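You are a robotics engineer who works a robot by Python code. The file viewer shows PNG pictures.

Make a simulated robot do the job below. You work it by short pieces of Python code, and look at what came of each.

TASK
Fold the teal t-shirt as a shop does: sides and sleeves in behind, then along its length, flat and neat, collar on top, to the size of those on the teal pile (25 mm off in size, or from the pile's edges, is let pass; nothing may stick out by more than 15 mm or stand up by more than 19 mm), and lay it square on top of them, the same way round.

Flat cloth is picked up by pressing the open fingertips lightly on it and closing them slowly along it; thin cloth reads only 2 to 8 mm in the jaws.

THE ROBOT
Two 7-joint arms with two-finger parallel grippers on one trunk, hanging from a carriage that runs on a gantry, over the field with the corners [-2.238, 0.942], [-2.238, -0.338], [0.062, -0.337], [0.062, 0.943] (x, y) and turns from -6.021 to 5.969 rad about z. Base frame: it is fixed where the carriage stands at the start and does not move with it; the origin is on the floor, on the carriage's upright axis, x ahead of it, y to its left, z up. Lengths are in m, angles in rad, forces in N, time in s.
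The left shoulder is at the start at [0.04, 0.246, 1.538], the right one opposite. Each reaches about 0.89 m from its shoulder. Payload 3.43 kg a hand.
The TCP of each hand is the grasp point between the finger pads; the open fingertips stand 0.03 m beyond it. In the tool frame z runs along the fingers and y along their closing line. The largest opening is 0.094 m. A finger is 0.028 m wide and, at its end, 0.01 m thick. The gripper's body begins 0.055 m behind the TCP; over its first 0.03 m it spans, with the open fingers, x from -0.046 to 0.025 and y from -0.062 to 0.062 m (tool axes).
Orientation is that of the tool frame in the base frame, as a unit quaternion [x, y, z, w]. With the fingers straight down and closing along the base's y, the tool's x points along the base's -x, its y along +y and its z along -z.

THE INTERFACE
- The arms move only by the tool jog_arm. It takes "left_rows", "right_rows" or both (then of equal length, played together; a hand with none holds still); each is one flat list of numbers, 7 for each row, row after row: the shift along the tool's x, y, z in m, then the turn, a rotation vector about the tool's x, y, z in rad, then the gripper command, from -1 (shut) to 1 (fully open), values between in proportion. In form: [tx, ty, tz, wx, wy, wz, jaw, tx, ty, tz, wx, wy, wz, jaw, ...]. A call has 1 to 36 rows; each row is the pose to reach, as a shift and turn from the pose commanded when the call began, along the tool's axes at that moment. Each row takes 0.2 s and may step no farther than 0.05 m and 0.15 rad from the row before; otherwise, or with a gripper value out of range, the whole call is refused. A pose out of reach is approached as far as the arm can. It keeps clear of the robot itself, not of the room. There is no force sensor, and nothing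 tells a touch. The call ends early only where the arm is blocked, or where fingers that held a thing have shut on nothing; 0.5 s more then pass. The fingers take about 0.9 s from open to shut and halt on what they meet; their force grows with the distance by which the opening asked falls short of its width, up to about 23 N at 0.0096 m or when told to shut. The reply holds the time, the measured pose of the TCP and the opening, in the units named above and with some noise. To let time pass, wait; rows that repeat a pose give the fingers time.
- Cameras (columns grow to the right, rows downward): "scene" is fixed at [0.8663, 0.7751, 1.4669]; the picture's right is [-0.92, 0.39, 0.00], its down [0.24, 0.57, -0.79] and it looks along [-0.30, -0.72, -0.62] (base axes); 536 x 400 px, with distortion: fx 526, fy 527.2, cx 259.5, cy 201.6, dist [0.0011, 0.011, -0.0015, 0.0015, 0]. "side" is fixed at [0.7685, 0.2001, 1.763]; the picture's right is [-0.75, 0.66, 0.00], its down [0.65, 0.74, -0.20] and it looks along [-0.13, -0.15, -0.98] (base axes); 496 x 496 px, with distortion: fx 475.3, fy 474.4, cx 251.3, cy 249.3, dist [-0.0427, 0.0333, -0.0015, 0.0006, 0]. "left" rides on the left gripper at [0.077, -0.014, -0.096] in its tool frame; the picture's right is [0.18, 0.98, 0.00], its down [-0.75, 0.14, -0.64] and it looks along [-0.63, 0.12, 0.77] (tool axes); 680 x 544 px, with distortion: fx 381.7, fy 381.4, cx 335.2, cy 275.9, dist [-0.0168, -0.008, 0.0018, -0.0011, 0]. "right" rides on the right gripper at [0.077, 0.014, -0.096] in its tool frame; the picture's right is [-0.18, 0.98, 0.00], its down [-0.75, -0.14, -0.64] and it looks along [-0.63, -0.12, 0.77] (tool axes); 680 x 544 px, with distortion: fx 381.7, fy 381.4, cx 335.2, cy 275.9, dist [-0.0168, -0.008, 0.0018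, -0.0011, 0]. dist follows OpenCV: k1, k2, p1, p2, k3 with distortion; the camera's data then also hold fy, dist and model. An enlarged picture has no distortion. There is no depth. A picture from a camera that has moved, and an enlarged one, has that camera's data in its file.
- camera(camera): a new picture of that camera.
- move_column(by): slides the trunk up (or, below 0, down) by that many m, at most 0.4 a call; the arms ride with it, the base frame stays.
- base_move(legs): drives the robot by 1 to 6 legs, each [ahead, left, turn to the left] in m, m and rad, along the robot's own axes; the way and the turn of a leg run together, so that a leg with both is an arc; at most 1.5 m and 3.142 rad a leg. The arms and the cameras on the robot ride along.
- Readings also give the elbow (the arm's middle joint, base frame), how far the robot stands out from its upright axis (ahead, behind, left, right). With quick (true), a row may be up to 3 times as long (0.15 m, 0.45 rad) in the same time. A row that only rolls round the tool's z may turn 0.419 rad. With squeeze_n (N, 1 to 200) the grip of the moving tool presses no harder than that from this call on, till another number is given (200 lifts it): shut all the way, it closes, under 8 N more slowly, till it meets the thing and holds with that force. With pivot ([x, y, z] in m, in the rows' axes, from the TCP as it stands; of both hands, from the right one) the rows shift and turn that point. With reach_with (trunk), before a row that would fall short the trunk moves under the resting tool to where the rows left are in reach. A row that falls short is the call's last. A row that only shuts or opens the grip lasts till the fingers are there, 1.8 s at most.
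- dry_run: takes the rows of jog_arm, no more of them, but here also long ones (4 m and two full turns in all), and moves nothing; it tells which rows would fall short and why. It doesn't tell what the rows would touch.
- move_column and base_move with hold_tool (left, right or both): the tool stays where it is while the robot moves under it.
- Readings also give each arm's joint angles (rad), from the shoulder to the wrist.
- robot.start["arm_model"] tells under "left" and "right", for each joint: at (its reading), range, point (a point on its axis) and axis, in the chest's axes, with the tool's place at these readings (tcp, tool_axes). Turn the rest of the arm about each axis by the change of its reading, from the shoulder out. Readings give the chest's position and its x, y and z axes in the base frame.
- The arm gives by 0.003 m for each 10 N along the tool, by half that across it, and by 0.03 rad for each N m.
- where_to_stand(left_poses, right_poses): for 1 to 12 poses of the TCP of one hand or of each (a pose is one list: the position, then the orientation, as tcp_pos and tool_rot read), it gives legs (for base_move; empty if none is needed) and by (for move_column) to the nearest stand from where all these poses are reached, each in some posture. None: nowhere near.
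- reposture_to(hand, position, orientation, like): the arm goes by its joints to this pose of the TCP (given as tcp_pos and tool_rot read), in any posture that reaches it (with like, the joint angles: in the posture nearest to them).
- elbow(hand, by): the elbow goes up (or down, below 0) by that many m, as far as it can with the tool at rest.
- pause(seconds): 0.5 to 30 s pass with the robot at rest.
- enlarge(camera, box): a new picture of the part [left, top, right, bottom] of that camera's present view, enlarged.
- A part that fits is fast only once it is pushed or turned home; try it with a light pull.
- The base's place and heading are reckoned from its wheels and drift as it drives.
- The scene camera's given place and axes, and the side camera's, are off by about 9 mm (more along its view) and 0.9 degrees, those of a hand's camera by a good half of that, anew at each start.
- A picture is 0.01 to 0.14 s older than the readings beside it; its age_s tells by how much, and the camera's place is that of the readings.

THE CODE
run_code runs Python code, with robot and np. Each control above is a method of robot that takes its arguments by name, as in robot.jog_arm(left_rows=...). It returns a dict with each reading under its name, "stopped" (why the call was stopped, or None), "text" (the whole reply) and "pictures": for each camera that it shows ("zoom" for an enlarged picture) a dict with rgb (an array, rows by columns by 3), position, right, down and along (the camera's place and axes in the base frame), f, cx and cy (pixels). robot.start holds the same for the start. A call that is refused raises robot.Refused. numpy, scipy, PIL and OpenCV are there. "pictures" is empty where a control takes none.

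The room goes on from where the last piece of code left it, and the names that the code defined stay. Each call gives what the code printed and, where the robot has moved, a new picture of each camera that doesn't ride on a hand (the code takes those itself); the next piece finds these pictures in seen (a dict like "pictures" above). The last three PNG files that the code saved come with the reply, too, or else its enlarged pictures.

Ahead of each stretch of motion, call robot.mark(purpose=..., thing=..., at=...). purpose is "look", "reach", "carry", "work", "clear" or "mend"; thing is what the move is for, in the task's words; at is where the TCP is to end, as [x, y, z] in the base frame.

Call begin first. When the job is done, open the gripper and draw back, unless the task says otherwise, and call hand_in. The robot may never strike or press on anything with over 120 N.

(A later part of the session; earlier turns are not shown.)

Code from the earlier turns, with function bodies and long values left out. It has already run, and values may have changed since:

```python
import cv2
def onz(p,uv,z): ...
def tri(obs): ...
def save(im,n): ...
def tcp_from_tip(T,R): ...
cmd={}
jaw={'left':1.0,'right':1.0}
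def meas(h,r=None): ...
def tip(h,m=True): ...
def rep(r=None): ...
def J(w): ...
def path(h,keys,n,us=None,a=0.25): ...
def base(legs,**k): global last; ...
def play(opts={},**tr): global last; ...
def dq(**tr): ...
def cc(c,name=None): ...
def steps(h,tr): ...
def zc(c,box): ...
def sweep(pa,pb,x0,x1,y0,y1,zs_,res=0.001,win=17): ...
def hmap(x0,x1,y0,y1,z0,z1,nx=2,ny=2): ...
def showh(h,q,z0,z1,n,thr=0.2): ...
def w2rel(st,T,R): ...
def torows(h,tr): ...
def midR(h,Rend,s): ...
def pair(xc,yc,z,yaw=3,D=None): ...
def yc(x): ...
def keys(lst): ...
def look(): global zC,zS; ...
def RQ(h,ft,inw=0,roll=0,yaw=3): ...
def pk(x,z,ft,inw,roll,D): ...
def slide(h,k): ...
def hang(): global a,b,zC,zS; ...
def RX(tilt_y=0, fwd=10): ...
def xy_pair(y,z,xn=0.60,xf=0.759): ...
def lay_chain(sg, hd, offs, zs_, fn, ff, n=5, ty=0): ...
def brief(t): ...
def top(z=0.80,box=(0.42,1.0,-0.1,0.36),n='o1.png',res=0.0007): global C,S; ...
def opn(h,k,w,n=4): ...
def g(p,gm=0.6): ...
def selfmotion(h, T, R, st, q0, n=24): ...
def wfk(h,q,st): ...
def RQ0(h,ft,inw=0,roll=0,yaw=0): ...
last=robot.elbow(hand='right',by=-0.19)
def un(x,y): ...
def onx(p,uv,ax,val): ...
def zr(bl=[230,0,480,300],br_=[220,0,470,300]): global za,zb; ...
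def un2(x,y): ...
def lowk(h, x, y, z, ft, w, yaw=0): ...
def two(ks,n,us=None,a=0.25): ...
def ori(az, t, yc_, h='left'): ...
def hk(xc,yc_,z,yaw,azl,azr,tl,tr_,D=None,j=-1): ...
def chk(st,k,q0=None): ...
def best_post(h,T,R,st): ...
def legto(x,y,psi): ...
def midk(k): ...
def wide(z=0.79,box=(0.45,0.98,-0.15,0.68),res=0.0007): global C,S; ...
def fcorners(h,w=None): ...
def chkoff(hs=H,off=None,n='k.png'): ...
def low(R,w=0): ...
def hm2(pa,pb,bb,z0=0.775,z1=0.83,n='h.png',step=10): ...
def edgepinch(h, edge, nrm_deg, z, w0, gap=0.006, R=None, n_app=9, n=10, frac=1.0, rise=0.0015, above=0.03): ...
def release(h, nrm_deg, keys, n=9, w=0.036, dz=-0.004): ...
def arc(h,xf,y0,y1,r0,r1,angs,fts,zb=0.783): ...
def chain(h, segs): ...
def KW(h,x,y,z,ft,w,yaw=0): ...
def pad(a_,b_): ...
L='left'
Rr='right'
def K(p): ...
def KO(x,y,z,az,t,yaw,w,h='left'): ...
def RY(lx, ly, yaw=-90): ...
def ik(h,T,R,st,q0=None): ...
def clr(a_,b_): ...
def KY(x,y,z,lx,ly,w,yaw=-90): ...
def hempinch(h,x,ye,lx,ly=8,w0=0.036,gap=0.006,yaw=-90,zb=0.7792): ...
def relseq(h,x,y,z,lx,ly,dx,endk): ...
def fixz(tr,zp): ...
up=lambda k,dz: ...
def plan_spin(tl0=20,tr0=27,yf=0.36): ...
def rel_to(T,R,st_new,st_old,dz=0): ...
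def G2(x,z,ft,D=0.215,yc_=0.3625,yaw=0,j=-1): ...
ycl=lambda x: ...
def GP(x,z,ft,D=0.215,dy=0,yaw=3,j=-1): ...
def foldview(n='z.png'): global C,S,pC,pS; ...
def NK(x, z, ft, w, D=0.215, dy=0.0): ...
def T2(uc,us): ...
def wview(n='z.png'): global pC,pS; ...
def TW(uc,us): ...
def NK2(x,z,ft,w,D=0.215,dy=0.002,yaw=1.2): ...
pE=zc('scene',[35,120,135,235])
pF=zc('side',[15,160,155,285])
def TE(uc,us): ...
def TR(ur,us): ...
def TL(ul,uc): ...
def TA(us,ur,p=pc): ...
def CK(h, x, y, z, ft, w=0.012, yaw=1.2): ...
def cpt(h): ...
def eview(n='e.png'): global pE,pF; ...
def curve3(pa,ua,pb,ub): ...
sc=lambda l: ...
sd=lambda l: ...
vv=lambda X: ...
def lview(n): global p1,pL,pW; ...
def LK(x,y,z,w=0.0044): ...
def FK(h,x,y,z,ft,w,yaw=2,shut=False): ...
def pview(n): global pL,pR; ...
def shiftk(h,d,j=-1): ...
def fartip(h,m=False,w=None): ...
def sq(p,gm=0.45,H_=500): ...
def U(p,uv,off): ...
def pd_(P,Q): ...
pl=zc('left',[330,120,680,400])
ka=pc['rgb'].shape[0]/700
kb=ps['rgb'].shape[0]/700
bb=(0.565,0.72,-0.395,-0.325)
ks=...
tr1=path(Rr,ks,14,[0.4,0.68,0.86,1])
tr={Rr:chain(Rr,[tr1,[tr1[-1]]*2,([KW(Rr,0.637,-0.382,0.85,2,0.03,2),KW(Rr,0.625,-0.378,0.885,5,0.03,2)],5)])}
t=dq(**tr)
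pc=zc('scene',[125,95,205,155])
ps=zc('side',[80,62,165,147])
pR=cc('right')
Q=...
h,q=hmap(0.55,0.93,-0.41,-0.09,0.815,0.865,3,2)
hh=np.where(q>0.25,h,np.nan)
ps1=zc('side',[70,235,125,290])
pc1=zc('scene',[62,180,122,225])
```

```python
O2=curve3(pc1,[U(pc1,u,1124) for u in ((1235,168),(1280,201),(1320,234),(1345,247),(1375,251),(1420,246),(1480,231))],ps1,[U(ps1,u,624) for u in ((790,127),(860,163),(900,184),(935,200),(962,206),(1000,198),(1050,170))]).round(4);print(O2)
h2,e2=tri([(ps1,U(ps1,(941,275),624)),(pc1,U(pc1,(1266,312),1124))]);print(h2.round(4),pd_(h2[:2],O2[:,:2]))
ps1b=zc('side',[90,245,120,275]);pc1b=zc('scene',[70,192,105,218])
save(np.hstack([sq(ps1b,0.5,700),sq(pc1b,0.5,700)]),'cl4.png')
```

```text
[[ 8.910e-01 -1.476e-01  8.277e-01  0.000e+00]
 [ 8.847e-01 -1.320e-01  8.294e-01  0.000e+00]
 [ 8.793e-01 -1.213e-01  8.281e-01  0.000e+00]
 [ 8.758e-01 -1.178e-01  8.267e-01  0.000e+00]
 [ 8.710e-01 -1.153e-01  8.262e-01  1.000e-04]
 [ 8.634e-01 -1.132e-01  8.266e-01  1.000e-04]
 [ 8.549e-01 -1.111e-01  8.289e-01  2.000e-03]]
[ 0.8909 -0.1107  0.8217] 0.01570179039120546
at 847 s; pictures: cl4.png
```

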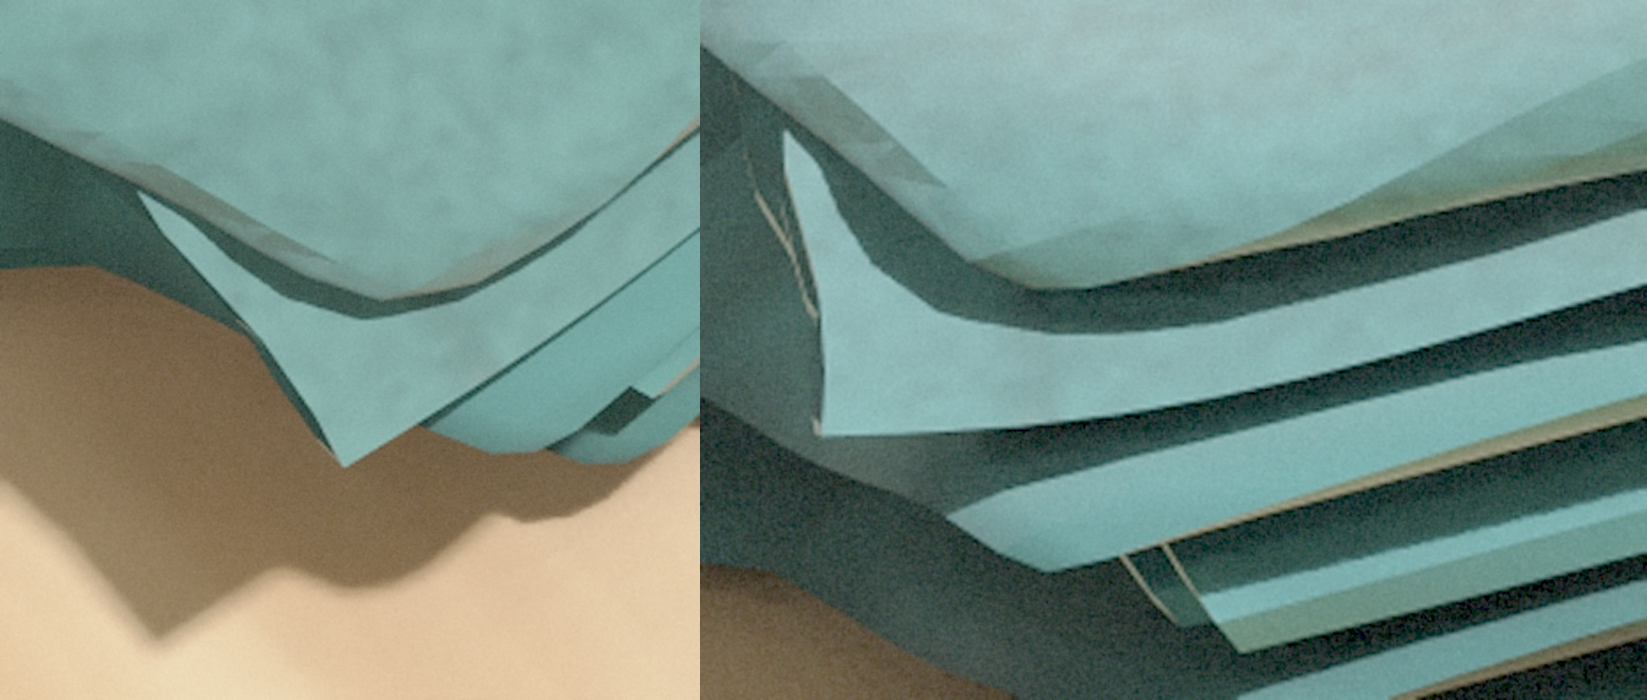

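```python
tr={Rr:path(Rr,[KW(Rr,0.622,-0.34,0.94,20,0.05,1),KW(Rr,0.625,-0.272,0.985,40,0.094,0)],9)}
t=dq(**tr);print(brief(t),steps(Rr,tr[Rr]))
if 'every row' in t:
    robot.mark(purpose='clear',thing='right edge of the folded teal t-shirt',at=[0.606,-0.272,1.008])
    play(**tr)
    robot.mark(purpose='reach',thing='hem corner at the left shoulder of the folded teal t-shirt',at=[0.897,-0.087,0.842])
    base([legto(0.055,-0.125,-0.16)]);rep()
lam2,phi2=58,45
ks=[CK(L,0.86,-0.095,0.895,52,0.03,-32),CK(L,0.906,-0.094,0.845,lam2,0.005,-phi2),CK(L,0.909,-0.0965,0.8145,lam2,0.005,-phi2)]
tr={L:path(L,ks,14,[0.45,0.78,1])}
t=dq(**tr);print(brief(t),steps(L,tr[L]))
if 'every row' in t and not last['stopped']:
    play(**tr);rep();print(cpt(L))
def cview(n):
    global pl,ps1,pc1
    pl=zc('left',[230,90,450,266]);ps1=zc('side',[70,235,125,290]);pc1=zc('scene',[52,180,112,225])
    save(np.hstack([sq(pl),sq(ps1),sq(pc1)]),n)
cview('t1.png')
```

```text
every row is in reach (np.float64(0.0209), 0.09)
base None
t 851.4 stopped None base [0.0552, -0.1229, -0.158] chest [0.0506, -0.1237, 1.105] out [0.74, 0.09, 0.31, 0.31]
  left tip [ 0.7464 -0.1312  0.9839] err [0. 0. 0.] rot err [0. 0. 0.] w 0.094 q [0.843, -0.059, -0.307, 1.613, -0.079, -1.77, 1.958] el [0.393, 0.041, 0.903]
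  right tip [ 0.7105 -0.3816  0.9851] err [0. 0. 0.] rot err [0. 0. 0.] w 0.094 q [0.817, -0.087, -0.096, 1.641, -0.33, -1.775, -1.155] el [0.321, -0.383, 0.897]
every row is in reach (np.float64(0.0321), 0.091)
t 854.7 stopped None base [0.0555, -0.123, -0.158] chest [0.0515, -0.1238, 1.1058] out [0.87, 0.09, 0.35, 0.31]
  left tip [ 0.9153 -0.1007  0.8254] err [1.5 0.4 0.3] rot err [ 0.002 -0.002  0.002] w 0.0245 q [1.038, -0.035, 0.44, 0.571, -0.576, -0.806, 1.173] el [0.432, 0.066, 0.958]
  right tip [ 0.7115 -0.3818  0.9856] err [ 1.  -0.2  0.5] rot err [ 0.    -0.001 -0.001] w 0.094 q [0.815, -0.087, -0.096, 1.641, -0.33, -1.775, -1.155] el [0.321, -0.383, 0.897]
[ 0.9069 -0.0924  0.8065]
at 855 s; pictures: scene, side, t1.png
```

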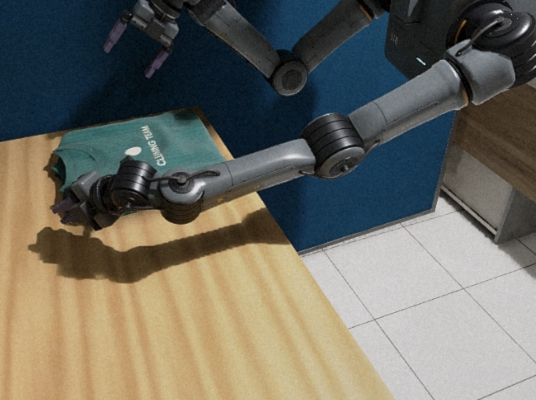

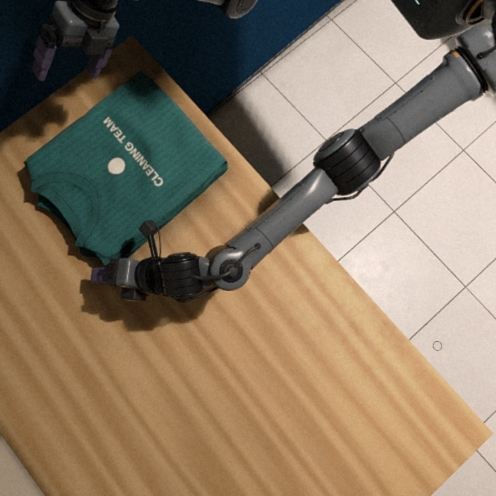

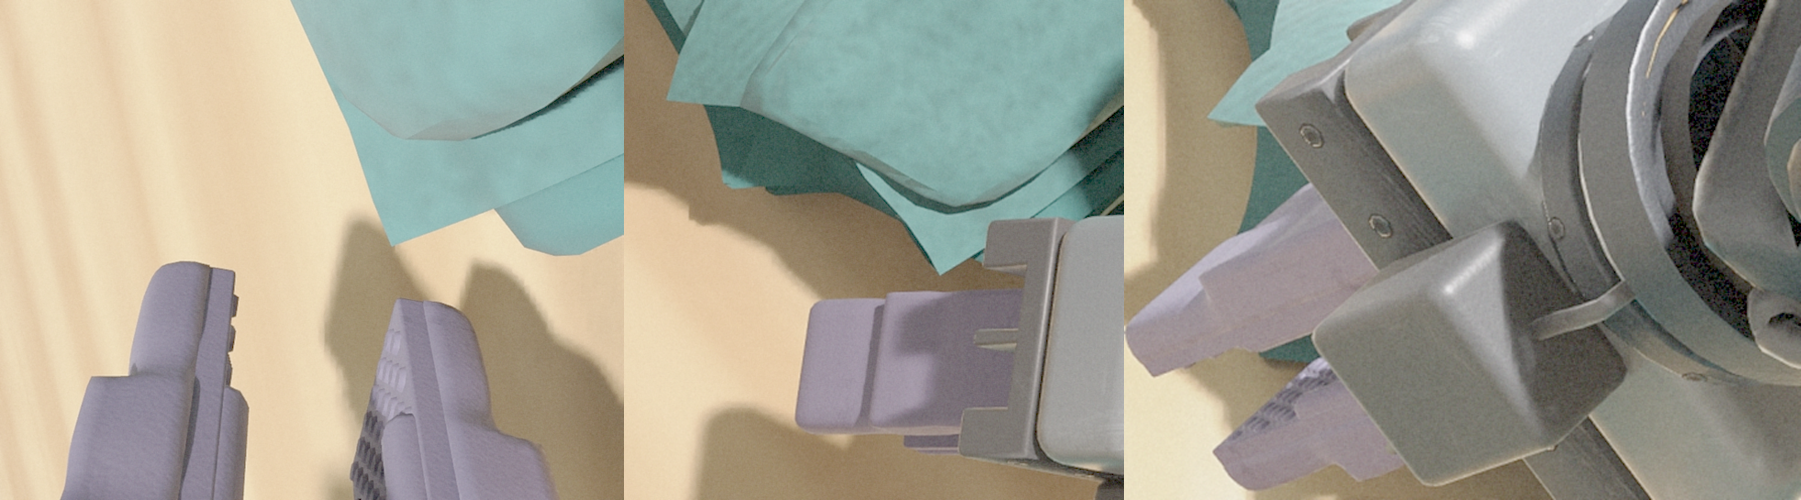

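```python
import inspect
rep()
print(cpt(L))
```

```text
t 854.7 stopped None base [0.0555, -0.123, -0.158] chest [0.0515, -0.1238, 1.1058] out [0.87, 0.09, 0.35, 0.31]
  left tip [ 0.9153 -0.1007  0.8254] err [1.5 0.4 0.3] rot err [ 0.002 -0.002  0.002] w 0.0245 q [1.038, -0.035, 0.44, 0.571, -0.576, -0.806, 1.173] el [0.432, 0.066, 0.958]
  right tip [ 0.7115 -0.3818  0.9856] err [ 1.  -0.2  0.5] rot err [ 0.    -0.001 -0.001] w 0.094 q [0.815, -0.087, -0.096, 1.641, -0.33, -1.775, -1.155] el [0.321, -0.383, 0.897]
[ 0.9069 -0.0924  0.8065]
at 855 s; pictures: none, as the robot has not moved
```

```python
r=robot.camera(camera='left')
print(r['text'][:1500])
print(jaw, J(0.005))
cview('tk0.png')
```

```text
taken
{'left': -0.8936170212765957, 'right': 1.0} -0.8936170212765957
at 855 s; pictures: tk0.png
```

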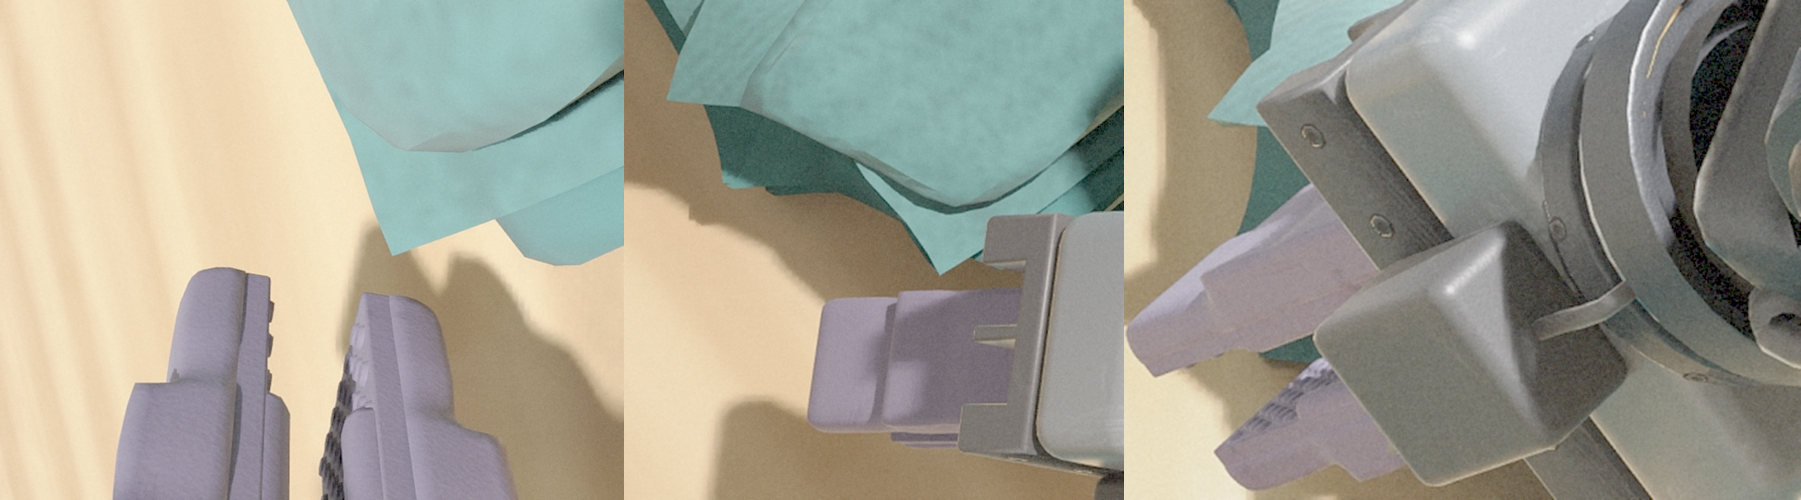

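```python
robot.mark(purpose='reach',thing='hem corner of the teal t-shirt',at=[float(v) for v in cmd[L][0]])
t=[(tip(L,False),cmd[L][1],-1.0)]
print(play(left=t))
rep();print(cpt(L))
cview('tk1.png')
```

```text
True
t 855.7 stopped None base [0.0555, -0.123, -0.158] chest [0.0515, -0.124, 1.1058] out [0.86, 0.09, 0.35, 0.31]
  left tip [ 0.9149 -0.1016  0.8259] err [ 1.1 -0.5  0.7] rot err [ 0.002 -0.005  0.001] w 0.0 q [1.037, -0.037, 0.438, 0.576, -0.576, -0.81, 1.175] el [0.432, 0.066, 0.957]
  right tip [ 0.7114 -0.382   0.9855] err [ 0.9 -0.4  0.4] rot err [0. 0. 0.] w 0.094 q [0.815, -0.087, -0.096, 1.641, -0.33, -1.775, -1.155] el [0.321, -0.383, 0.897]
[ 0.9112 -0.0979  0.8174]
at 856 s; pictures: scene, side, tk1.png
```

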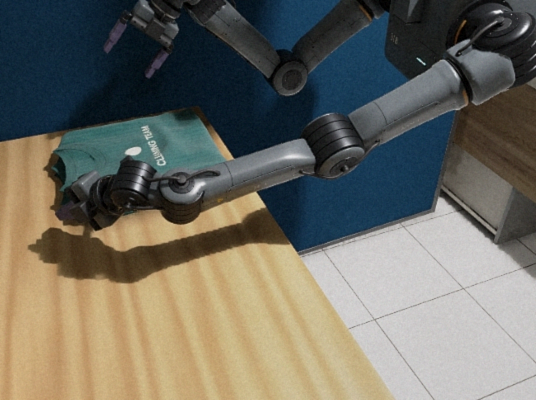

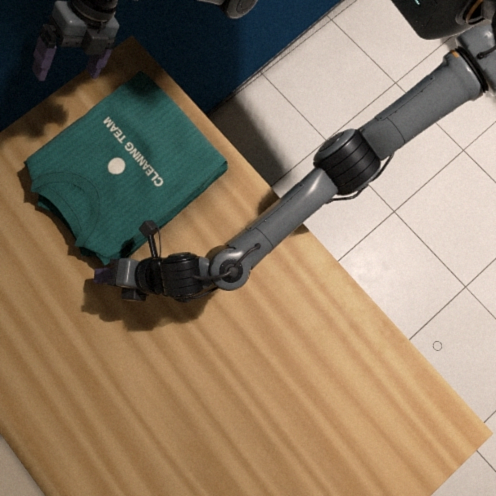

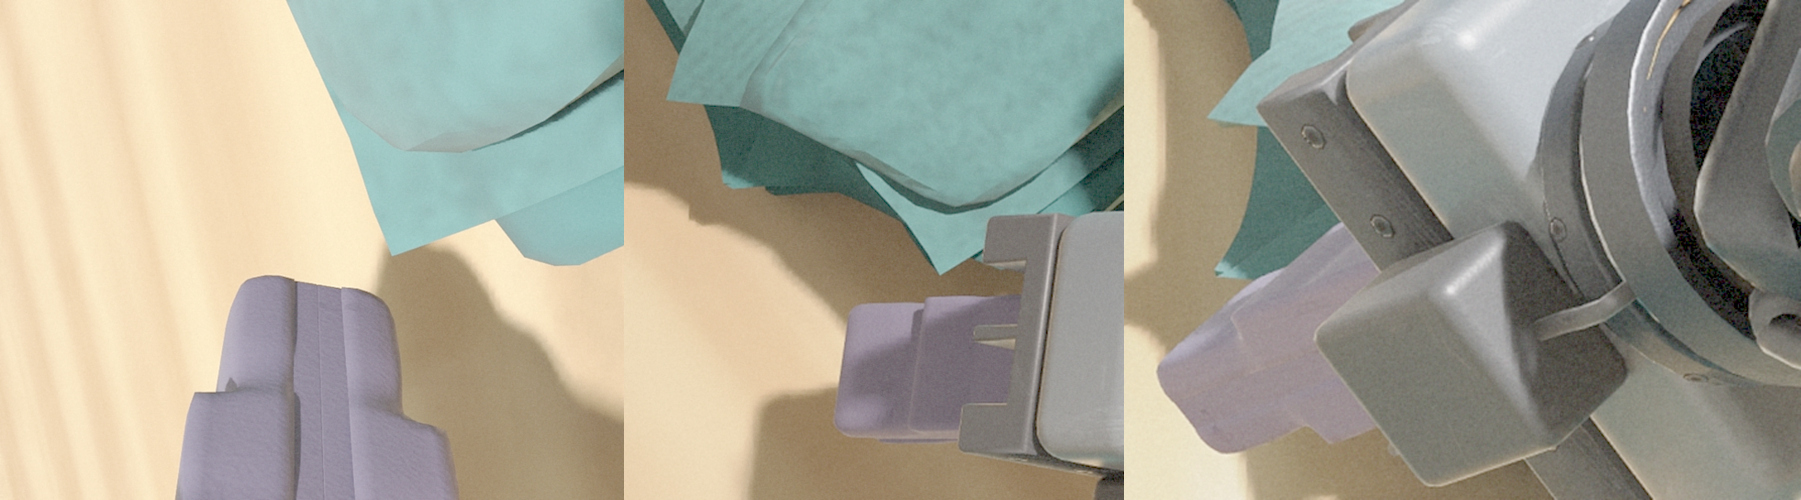

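```python
X,e=tri([(pl,U(pl,(393,256),0)),(ps1,U(ps1,(941,275),624))]);print(X.round(4),e)
# outline of top shoulder
C=curve3(ps1,[U(ps1,u,624) for u in [(900,186),(925,198),(945,206),(965,206),(1000,188)]],pl,[U(pl,u,0) for u in [(340,110),(380,143),(410,151),(460,151),(505,140),(560,112),(620,70)]])
print(C.round(4))
print(pd_(X[:2],C[:,:2]))
# pile corner seen by the left camera
for z in (0.800,0.806,0.812): print(z,onz(pl,[U(pl,u,0) for u in [(500,222),(530,255),(560,265),(590,263),(620,250)]],z).round(3).tolist())
P,R=meas(L);print(P,R.round(3))
# finger's side corners in the hand picture
T=P+0.03*R[:,2]
for q in (T+0.014*R[:,0]+0.01*R[:,1],T+0.014*R[:,0]-0.01*R[:,1]):
    d=q-np.array(pl['position']);uv=np.array([d@np.array(pl['right']),d@np.array(pl['down'])])/(d@np.array(pl['along']))*pl['f']+[pl['cx'],pl['cy']]
    print(q.round(4),(uv*500/545).round(0))
```

```text
[ 0.8901 -0.1095  0.8251] [1.477136699147757e-05, 1.4771366991508554e-05]
[[ 0.8842 -0.1265  0.8325  0.0023]
 [ 0.8812 -0.1226  0.8341  0.    ]
 [ 0.8791 -0.1189  0.8324  0.    ]
 [ 0.8759 -0.1164  0.8313  0.    ]
 [ 0.867  -0.113   0.8361  0.    ]]
0.01443826929913335
0.8 [[0.898, -0.114, 0.8], [0.894, -0.108, 0.8], [0.89, -0.106, 0.8], [0.885, -0.104, 0.8], [0.88, -0.104, 0.8]]
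0.806 [[0.892, -0.113, 0.806], [0.888, -0.107, 0.806], [0.884, -0.105, 0.806], [0.879, -0.103, 0.806], [0.875, -0.103, 0.806]]
0.812 [[0.886, -0.111, 0.812], [0.882, -0.106, 0.812], [0.878, -0.103, 0.812], [0.874, -0.102, 0.812], [0.87, -0.102, 0.812]]
[ 0.8968 -0.0837  0.8417] [[-0.706 -0.371  0.603]
 [-0.708  0.376 -0.598]
 [-0.005 -0.849 -0.528]]
[ 0.9013 -0.1078  0.8173] [395. 291.]
[ 0.9087 -0.1153  0.8343] [239. 265.]
at 856 s; pictures: none, as the robot has not moved
```

```python
k1=CK(L,0.9055,-0.1005,0.8145,58,0.0,-45);k2=CK(L,0.8940,-0.1113,0.8145,58,0.0,-45)
robot.mark(purpose='work',thing='hem corner of the teal t-shirt',at=[float(v) for v in tcp_from_tip(k2[0],k2[1])])
t=path(L,[k1,k2],8)
print(play(left=t))
rep();print(cpt(L))
cview('tk2.png')
```

```text
True
t 857.6 stopped None base [0.0555, -0.1229, -0.158] chest [0.052, -0.1236, 1.1058] out [0.85, 0.09, 0.34, 0.31]
  left tip [ 0.9    -0.1143  0.8243] err [2.1 0.7 1.3] rot err [ 0.004 -0.005  0.004] w 0.0 q [0.956, -0.086, 0.419, 0.728, -0.595, -0.853, 1.227] el [0.416, 0.051, 0.934]
  right tip [ 0.7119 -0.3815  0.9857] err [1.4 0.1 0.6] rot err [0. 0. 0.] w 0.094 q [0.815, -0.087, -0.096, 1.641, -0.33, -1.775, -1.155] el [0.321, -0.383, 0.897]
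[ 0.8963 -0.1105  0.8158]
at 858 s; pictures: scene, side, tk2.png
```

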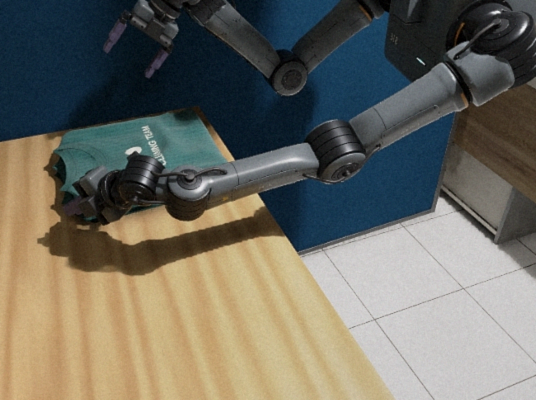

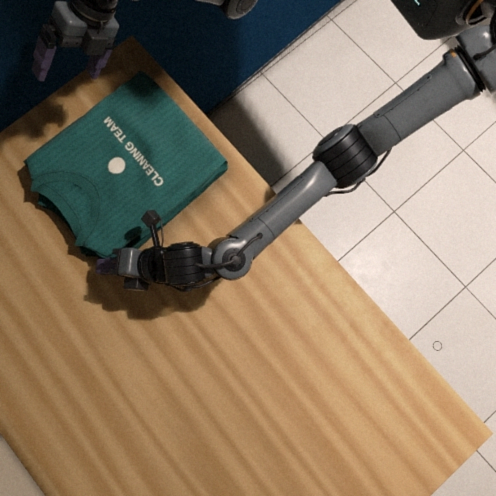

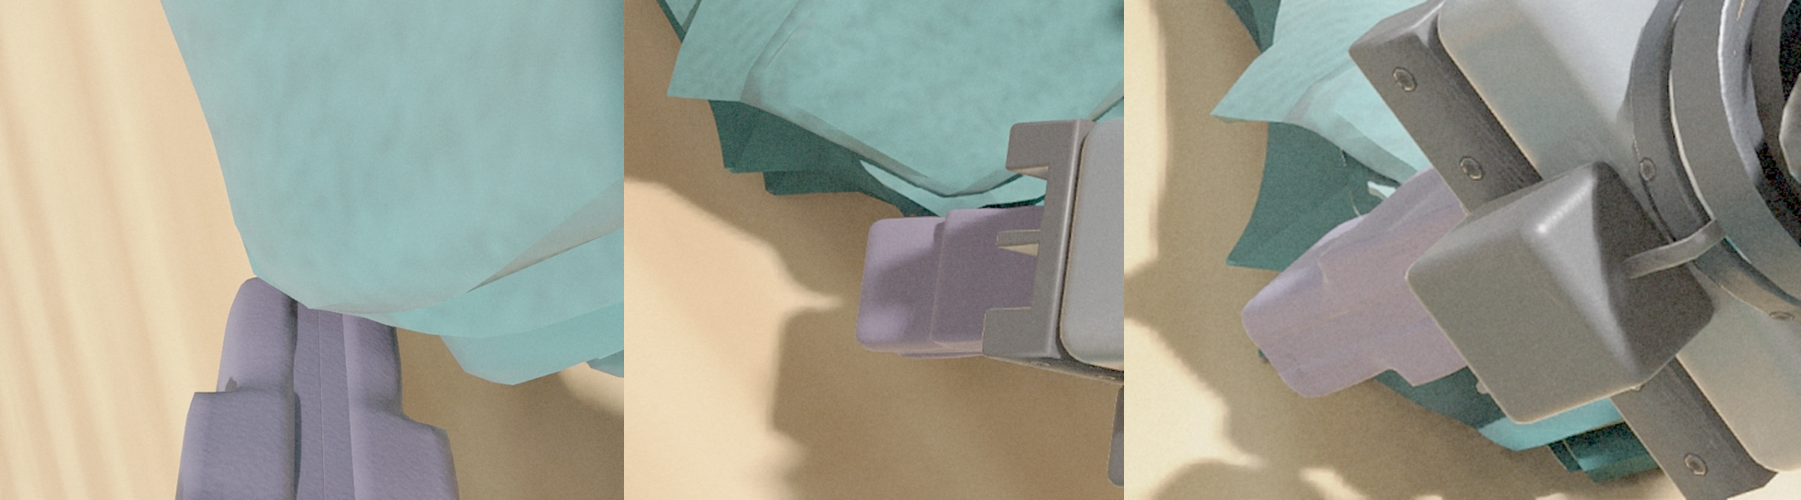

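```python
k1=CK(L,0.9055,-0.1000,0.8150,58,0.0,-45);k2=CK(L,0.9150,-0.0880,0.8230,58,0.0,-45)
robot.mark(purpose='clear',thing='hem corner of the teal t-shirt',at=[float(v) for v in tcp_from_tip(k2[0],k2[1])])
t=path(L,[k1,k2],7)
print(play(left=t))
rep();print(cpt(L))
cview('tk3.png')
```

```text
True
t 859.5 stopped None base [0.0555, -0.123, -0.158] chest [0.0514, -0.124, 1.1058] out [0.86, 0.09, 0.36, 0.31]
  left tip [ 0.9198 -0.0922  0.8324] err [ 0.9 -0.5  0.8] rot err [ 0.002 -0.005  0.001] w 0.0 q [1.065, -0.017, 0.452, 0.539, -0.578, -0.812, 1.162] el [0.437, 0.072, 0.966]
  right tip [ 0.7113 -0.382   0.9855] err [ 0.8 -0.4  0.4] rot err [0. 0. 0.] w 0.094 q [0.815, -0.087, -0.096, 1.641, -0.33, -1.775, -1.155] el [0.321, -0.383, 0.897]
[ 0.9161 -0.0885  0.8239]
at 860 s; pictures: scene, side, tk3.png
```

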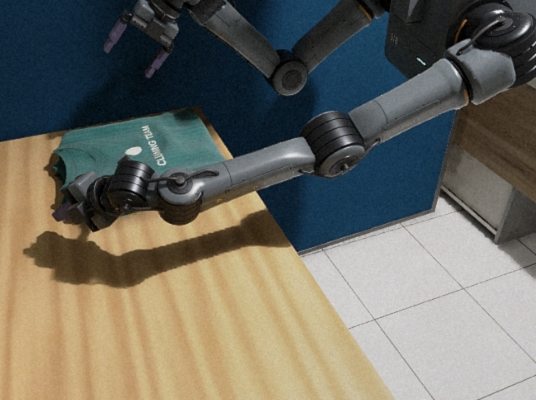

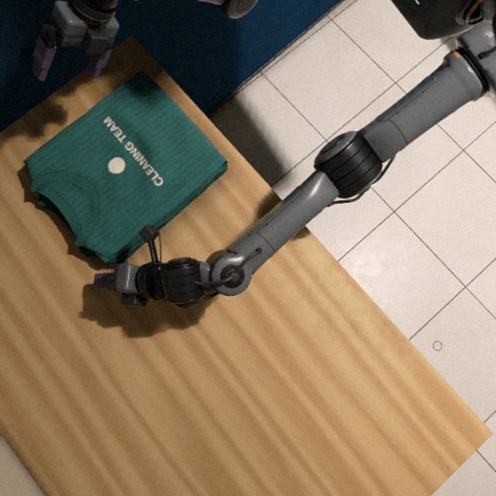

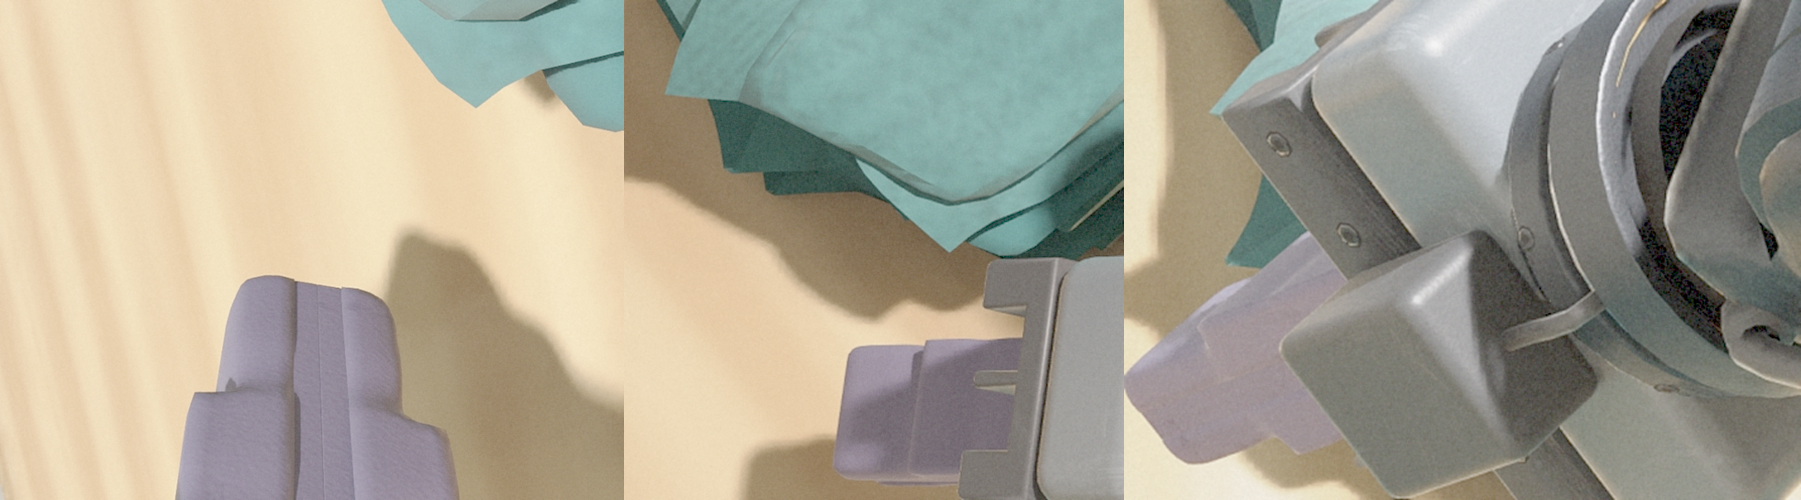

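```python
pl=zc('left',[300,30,520,206]);ps1=zc('side',[80,235,135,290])
save(np.hstack([sq(pl),sq(ps1)]),'tk4.png')
```

```text
at 860 s; pictures: tk4.png
```

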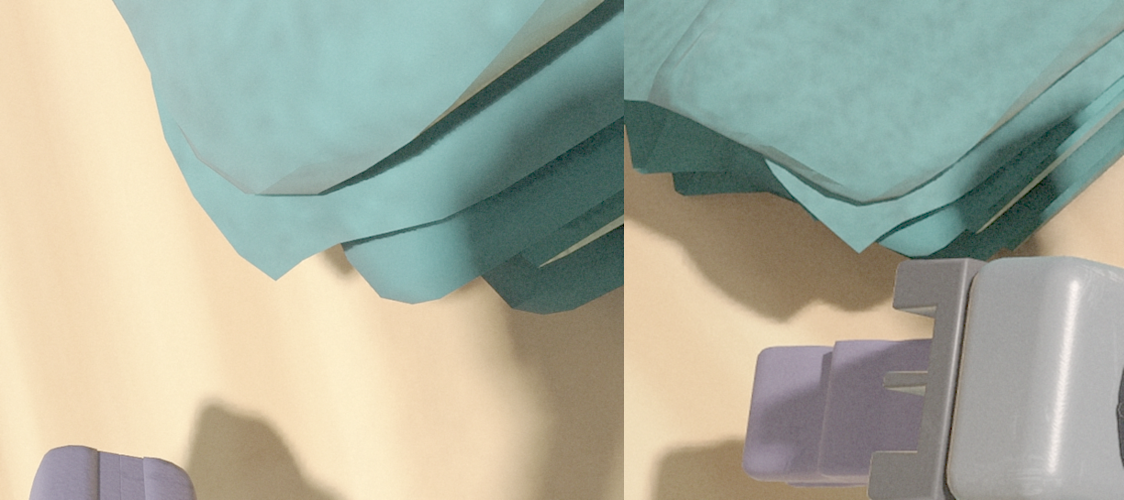

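```python
X,e=tri([(pl,U(pl,(276,280),0)),(ps1,U(ps1,(860,253),624))]);print(X.round(4),e)
C=curve3(ps1,[U(ps1,u,624) for u in [(790,168),(820,186),(845,198),(862,202),(880,200),(920,184),(960,155),(1000,125)]],pl,[U(pl,u,0) for u in [(160,100),(196,155),(243,193),(320,194),(375,166),(415,138),(450,110),(540,45),(600,3)]])
print(C.round(4))
print('corner past outline',pd_(X[:2],C[:,:2]))
# lower half's side edge
S=curve3(ps1,[U(ps1,u,624) for u in [(880,240),(915,222),(950,205),(1000,175),(1050,140)]],pl,[U(pl,u,0) for u in [(276,280),(310,255),(343,243),(445,220),(520,180),(620,122)]])
print(S.round(4),[round(pd_(s[:2],C[:,:2])*1000,1) for s in S])
```

```text
[ 0.8857 -0.113   0.8226] [4.525630327405868e-05, 4.525630327414121e-05]
[[ 0.8848 -0.1336  0.8337  0.001 ]
 [ 0.8818 -0.1269  0.8343  0.    ]
 [ 0.8885 -0.1471  0.7584  0.    ]
 [ 0.8827 -0.1343  0.786   0.    ]
 [ 0.8741 -0.1169  0.8307  0.    ]
 [ 0.8645 -0.1119  0.837   0.    ]
 [ 0.8522 -0.1054  0.8548  0.    ]
 [ 0.8434 -0.1123  0.8329  0.    ]]
corner past outline 0.01213493796707949
[[ 8.818e-01 -1.158e-01  8.123e-01  0.000e+00]
 [ 8.728e-01 -1.124e-01  8.169e-01  0.000e+00]
 [ 8.641e-01 -1.093e-01  8.204e-01  0.000e+00]
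 [ 8.497e-01 -1.017e-01  8.396e-01  5.000e-04]
 [ 8.351e-01 -9.450e-02  8.591e-01  5.000e-04]] [np.float64(7.4), np.float64(3.4), np.float64(2.1), np.float64(4.4), np.float64(19.1)]
at 860 s; pictures: none, as the robot has not moved
```

```python
k1=CK(L,0.905,-0.060,0.875,55,0.03,-38);k2=KW(L,0.78,0.06,0.985,42,0.094,-10)
robot.mark(purpose='clear',thing='teal t-shirt',at=[float(v) for v in tcp_from_tip(k2[0],k2[1])])
t=path(L,[k1,k2],12)
print(dq(left=t))
try: print(steps(L,t))
except Exception as e: print(e)
```

```text
every row is in reach
(np.float64(0.0333), 0.076)
at 860 s; pictures: scene, side
```

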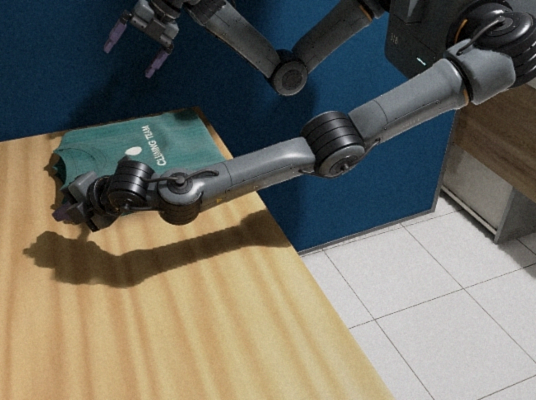

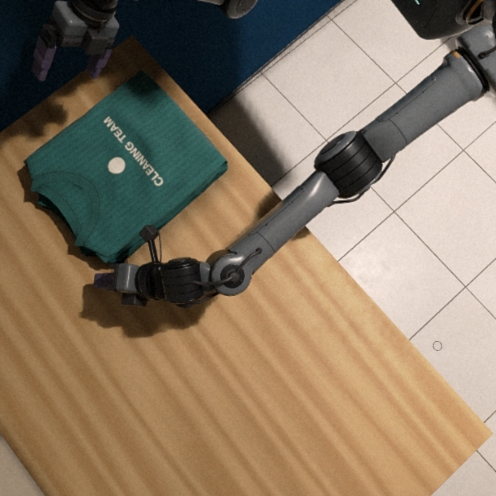

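```python
print(play(left=t))
rep()
wview('fin1.png')
```

```text
True
t 862.4 stopped None base [0.0555, -0.123, -0.158] chest [0.0516, -0.1239, 1.1058] out [0.74, 0.09, 0.35, 0.31]
  left tip [0.781  0.06   0.9854] err [ 1.  -0.1  0.4] rot err [ 0.002 -0.002  0.004] w 0.0922 q [0.794, -0.054, 0.243, 1.691, -0.326, -1.751, 1.642] el [0.388, 0.061, 0.89]
  right tip [ 0.7115 -0.3819  0.9856] err [ 1.  -0.3  0.5] rot err [0. 0. 0.] w 0.094 q [0.815, -0.087, -0.096, 1.641, -0.33, -1.775, -1.155] el [0.321, -0.383, 0.897]
at 862 s; pictures: scene, side, fin1.png
```

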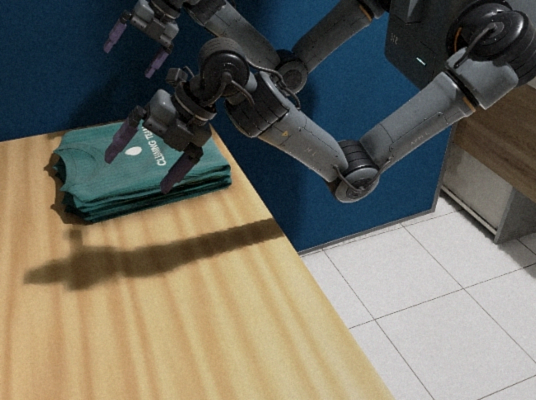

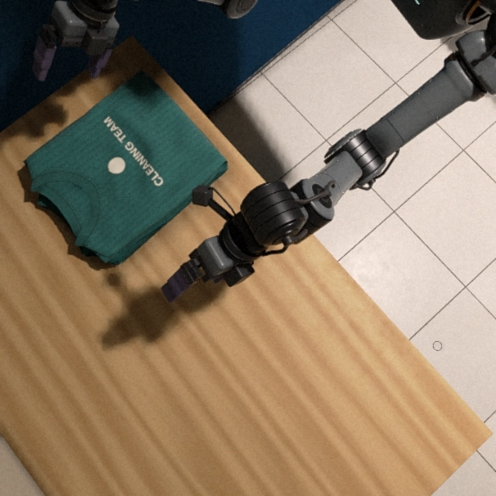

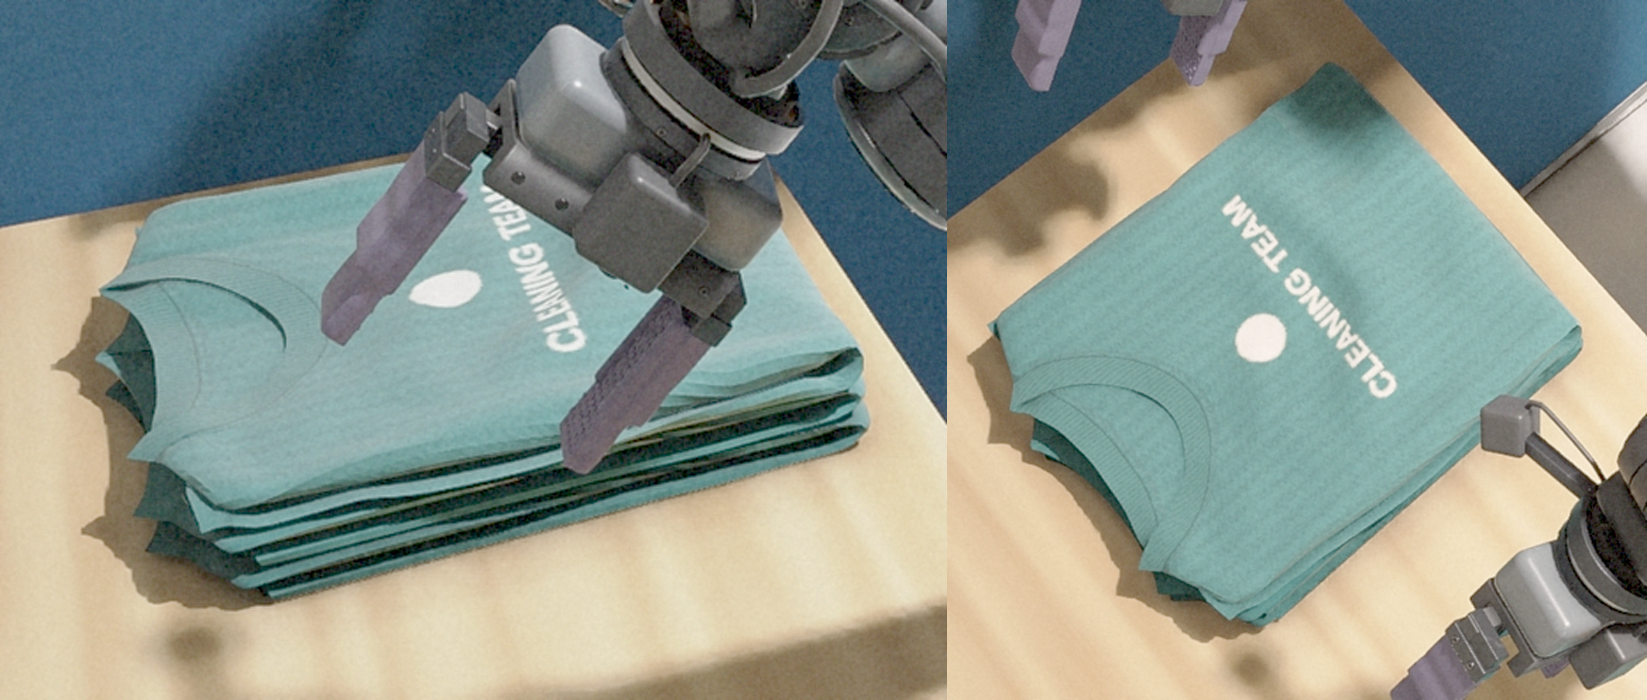

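```python
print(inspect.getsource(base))
c,s=np.cos(0.141),np.sin(0.141);Pq=meas(L)[0];d=Pq[:2]-[0.0555,-0.123]
robot.mark(purpose='clear',thing='teal t-shirt',at=[float(-0.23+c*d[0]-s*d[1]),float(-0.08+s*d[0]+c*d[1]),float(Pq[2])])
base([legto(-0.23,-0.08,-0.017)])
rep()
wview('fin2.png');eview('fin3.png')
```

```text
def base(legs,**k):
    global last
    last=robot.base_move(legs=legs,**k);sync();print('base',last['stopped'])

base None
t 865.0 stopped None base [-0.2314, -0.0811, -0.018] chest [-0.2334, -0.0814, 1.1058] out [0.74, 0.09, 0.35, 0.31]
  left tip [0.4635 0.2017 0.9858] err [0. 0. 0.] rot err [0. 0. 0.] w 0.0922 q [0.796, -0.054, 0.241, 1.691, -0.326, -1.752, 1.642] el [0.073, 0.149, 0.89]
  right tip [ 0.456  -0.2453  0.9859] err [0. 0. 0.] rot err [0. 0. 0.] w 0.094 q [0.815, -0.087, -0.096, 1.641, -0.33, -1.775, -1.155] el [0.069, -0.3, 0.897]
at 865 s; pictures: scene, side, fin2.png, fin3.png
```

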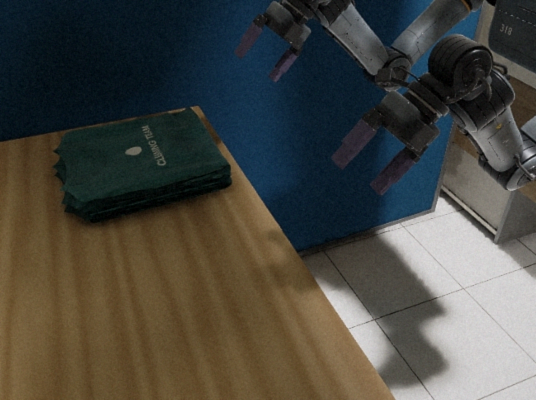

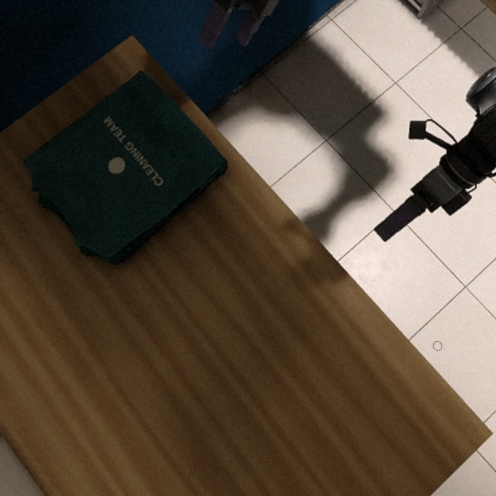

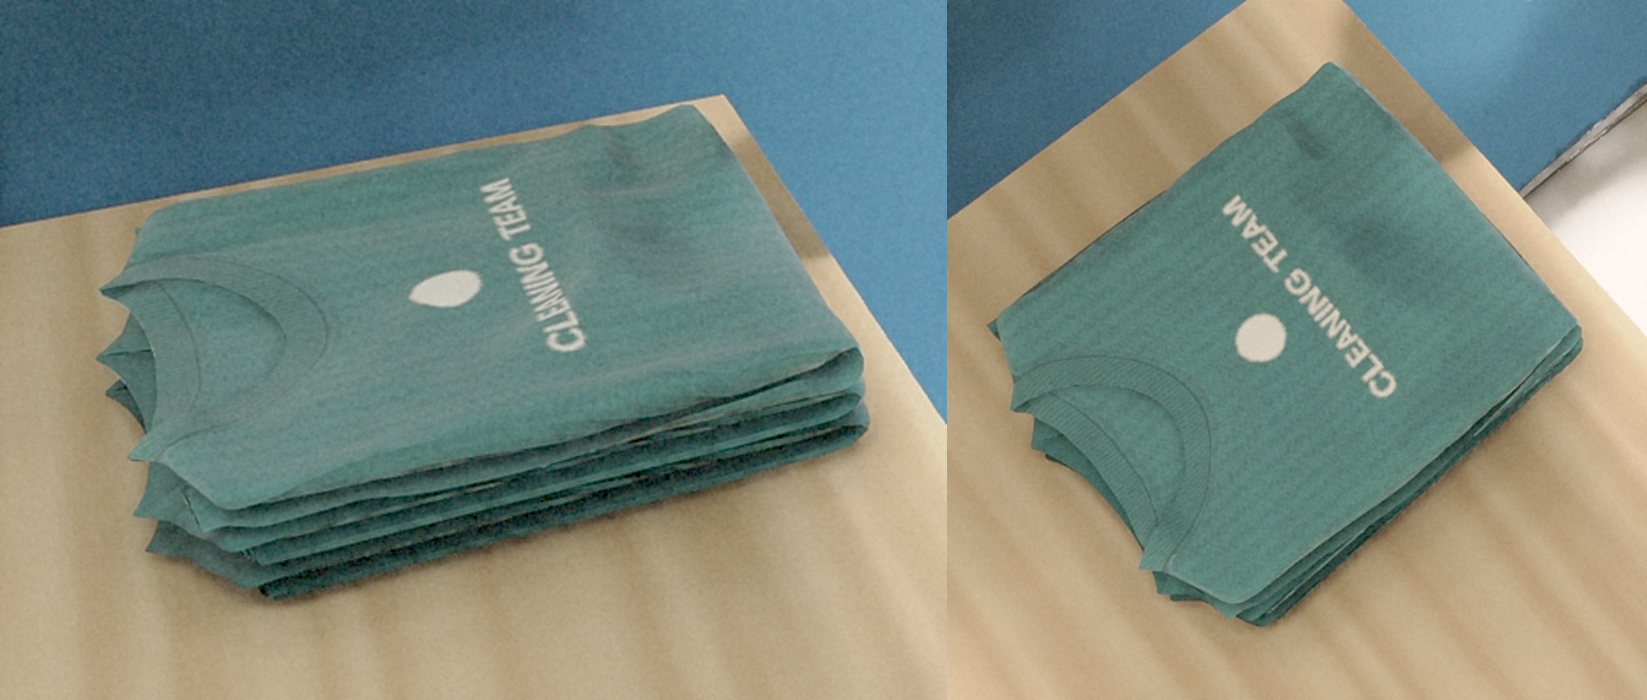

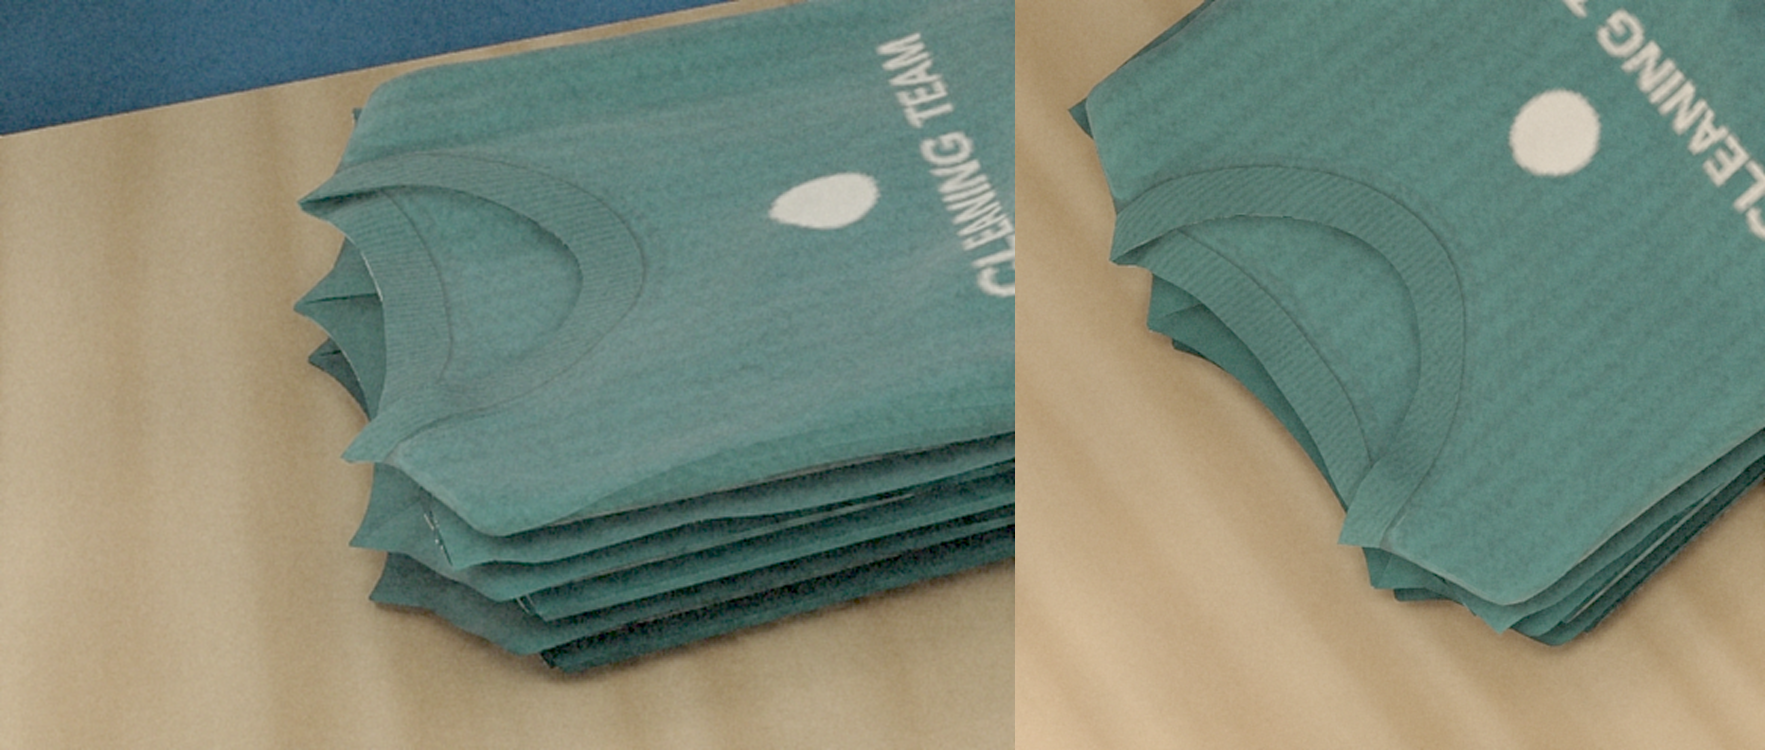

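```python
def V(p,uv,off): return (np.array(uv,float)-[off,0])*p['rgb'].shape[0]/750
for n,a,b in [('L hem',(453,568),(1503,632)),('L collar',(341,459),(1340,543)),('R collar',(298,203),(1110,261)),('R hem',(353,108),(1069,110)),('pile L collar',(349,546),(1372,586)),('pile R collar',(293,305),(1148,329)),('pile2 L collar',(368,600),(1395,601)),('pile2 R collar',(306,360),(1172,344))]:
    X,e=tri([(pE,V(pE,a,0)),(pF,V(pF,b,1015))]);print(n,X.round(4),round(e[0]*1000,1))
Xh,_=tri([(pE,V(pE,(453,568),0)),(pF,V(pF,(1503,632),1015))])
for z in (0.827,0.831):
    O=onz(pF,[V(pF,u,1015) for u in [(1440,580),(1475,596),(1495,604),(1510,605),(1530,598),(1560,578)]],z);print(z,pd_(Xh[:2],O[:,:2]))
st=robot.start['pictures']
save(np.hstack([cv2.resize(st['side']['rgb'],(496,496)),robot.camera(camera='side')['pictures']['side']['rgb']]),'fin4.png')
```

```text
L hem [ 0.8857 -0.114   0.82  ] 1.0
L collar [ 0.9121 -0.1843  0.8199] 0.3
R collar [ 0.9112 -0.3349  0.8264] 0.6
R hem [ 0.887  -0.4004  0.8229] 0.5
pile L collar [ 0.9164 -0.1713  0.7959] 0.1
pile R collar [ 0.9209 -0.3172  0.7975] 0.6
pile2 L collar [ 0.9156 -0.1673  0.7767] 0.3
pile2 R collar [ 0.9213 -0.3179  0.7741] 0.1
0.827 0.010400209269836657
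0.831 0.009766034557215513
at 865 s; pictures: fin4.png
```

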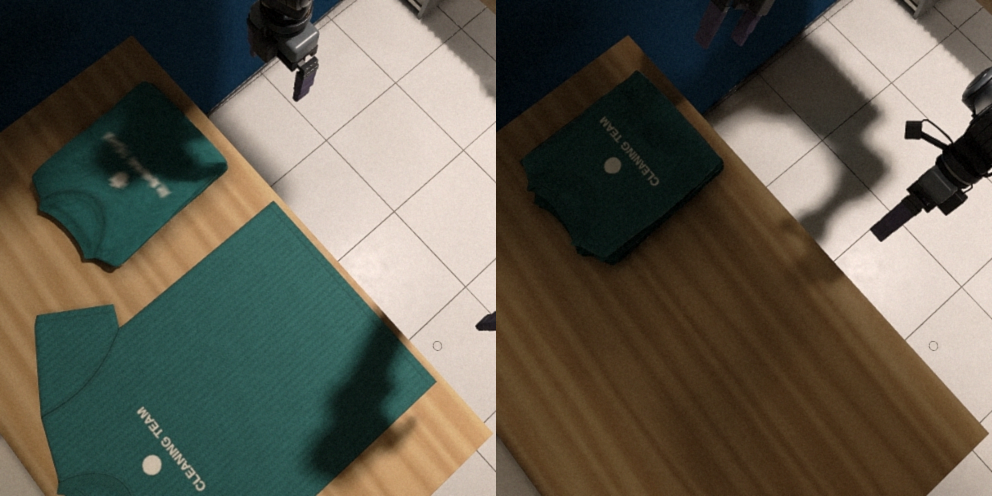

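Request:
hand_in()

```text
Handed in.
```

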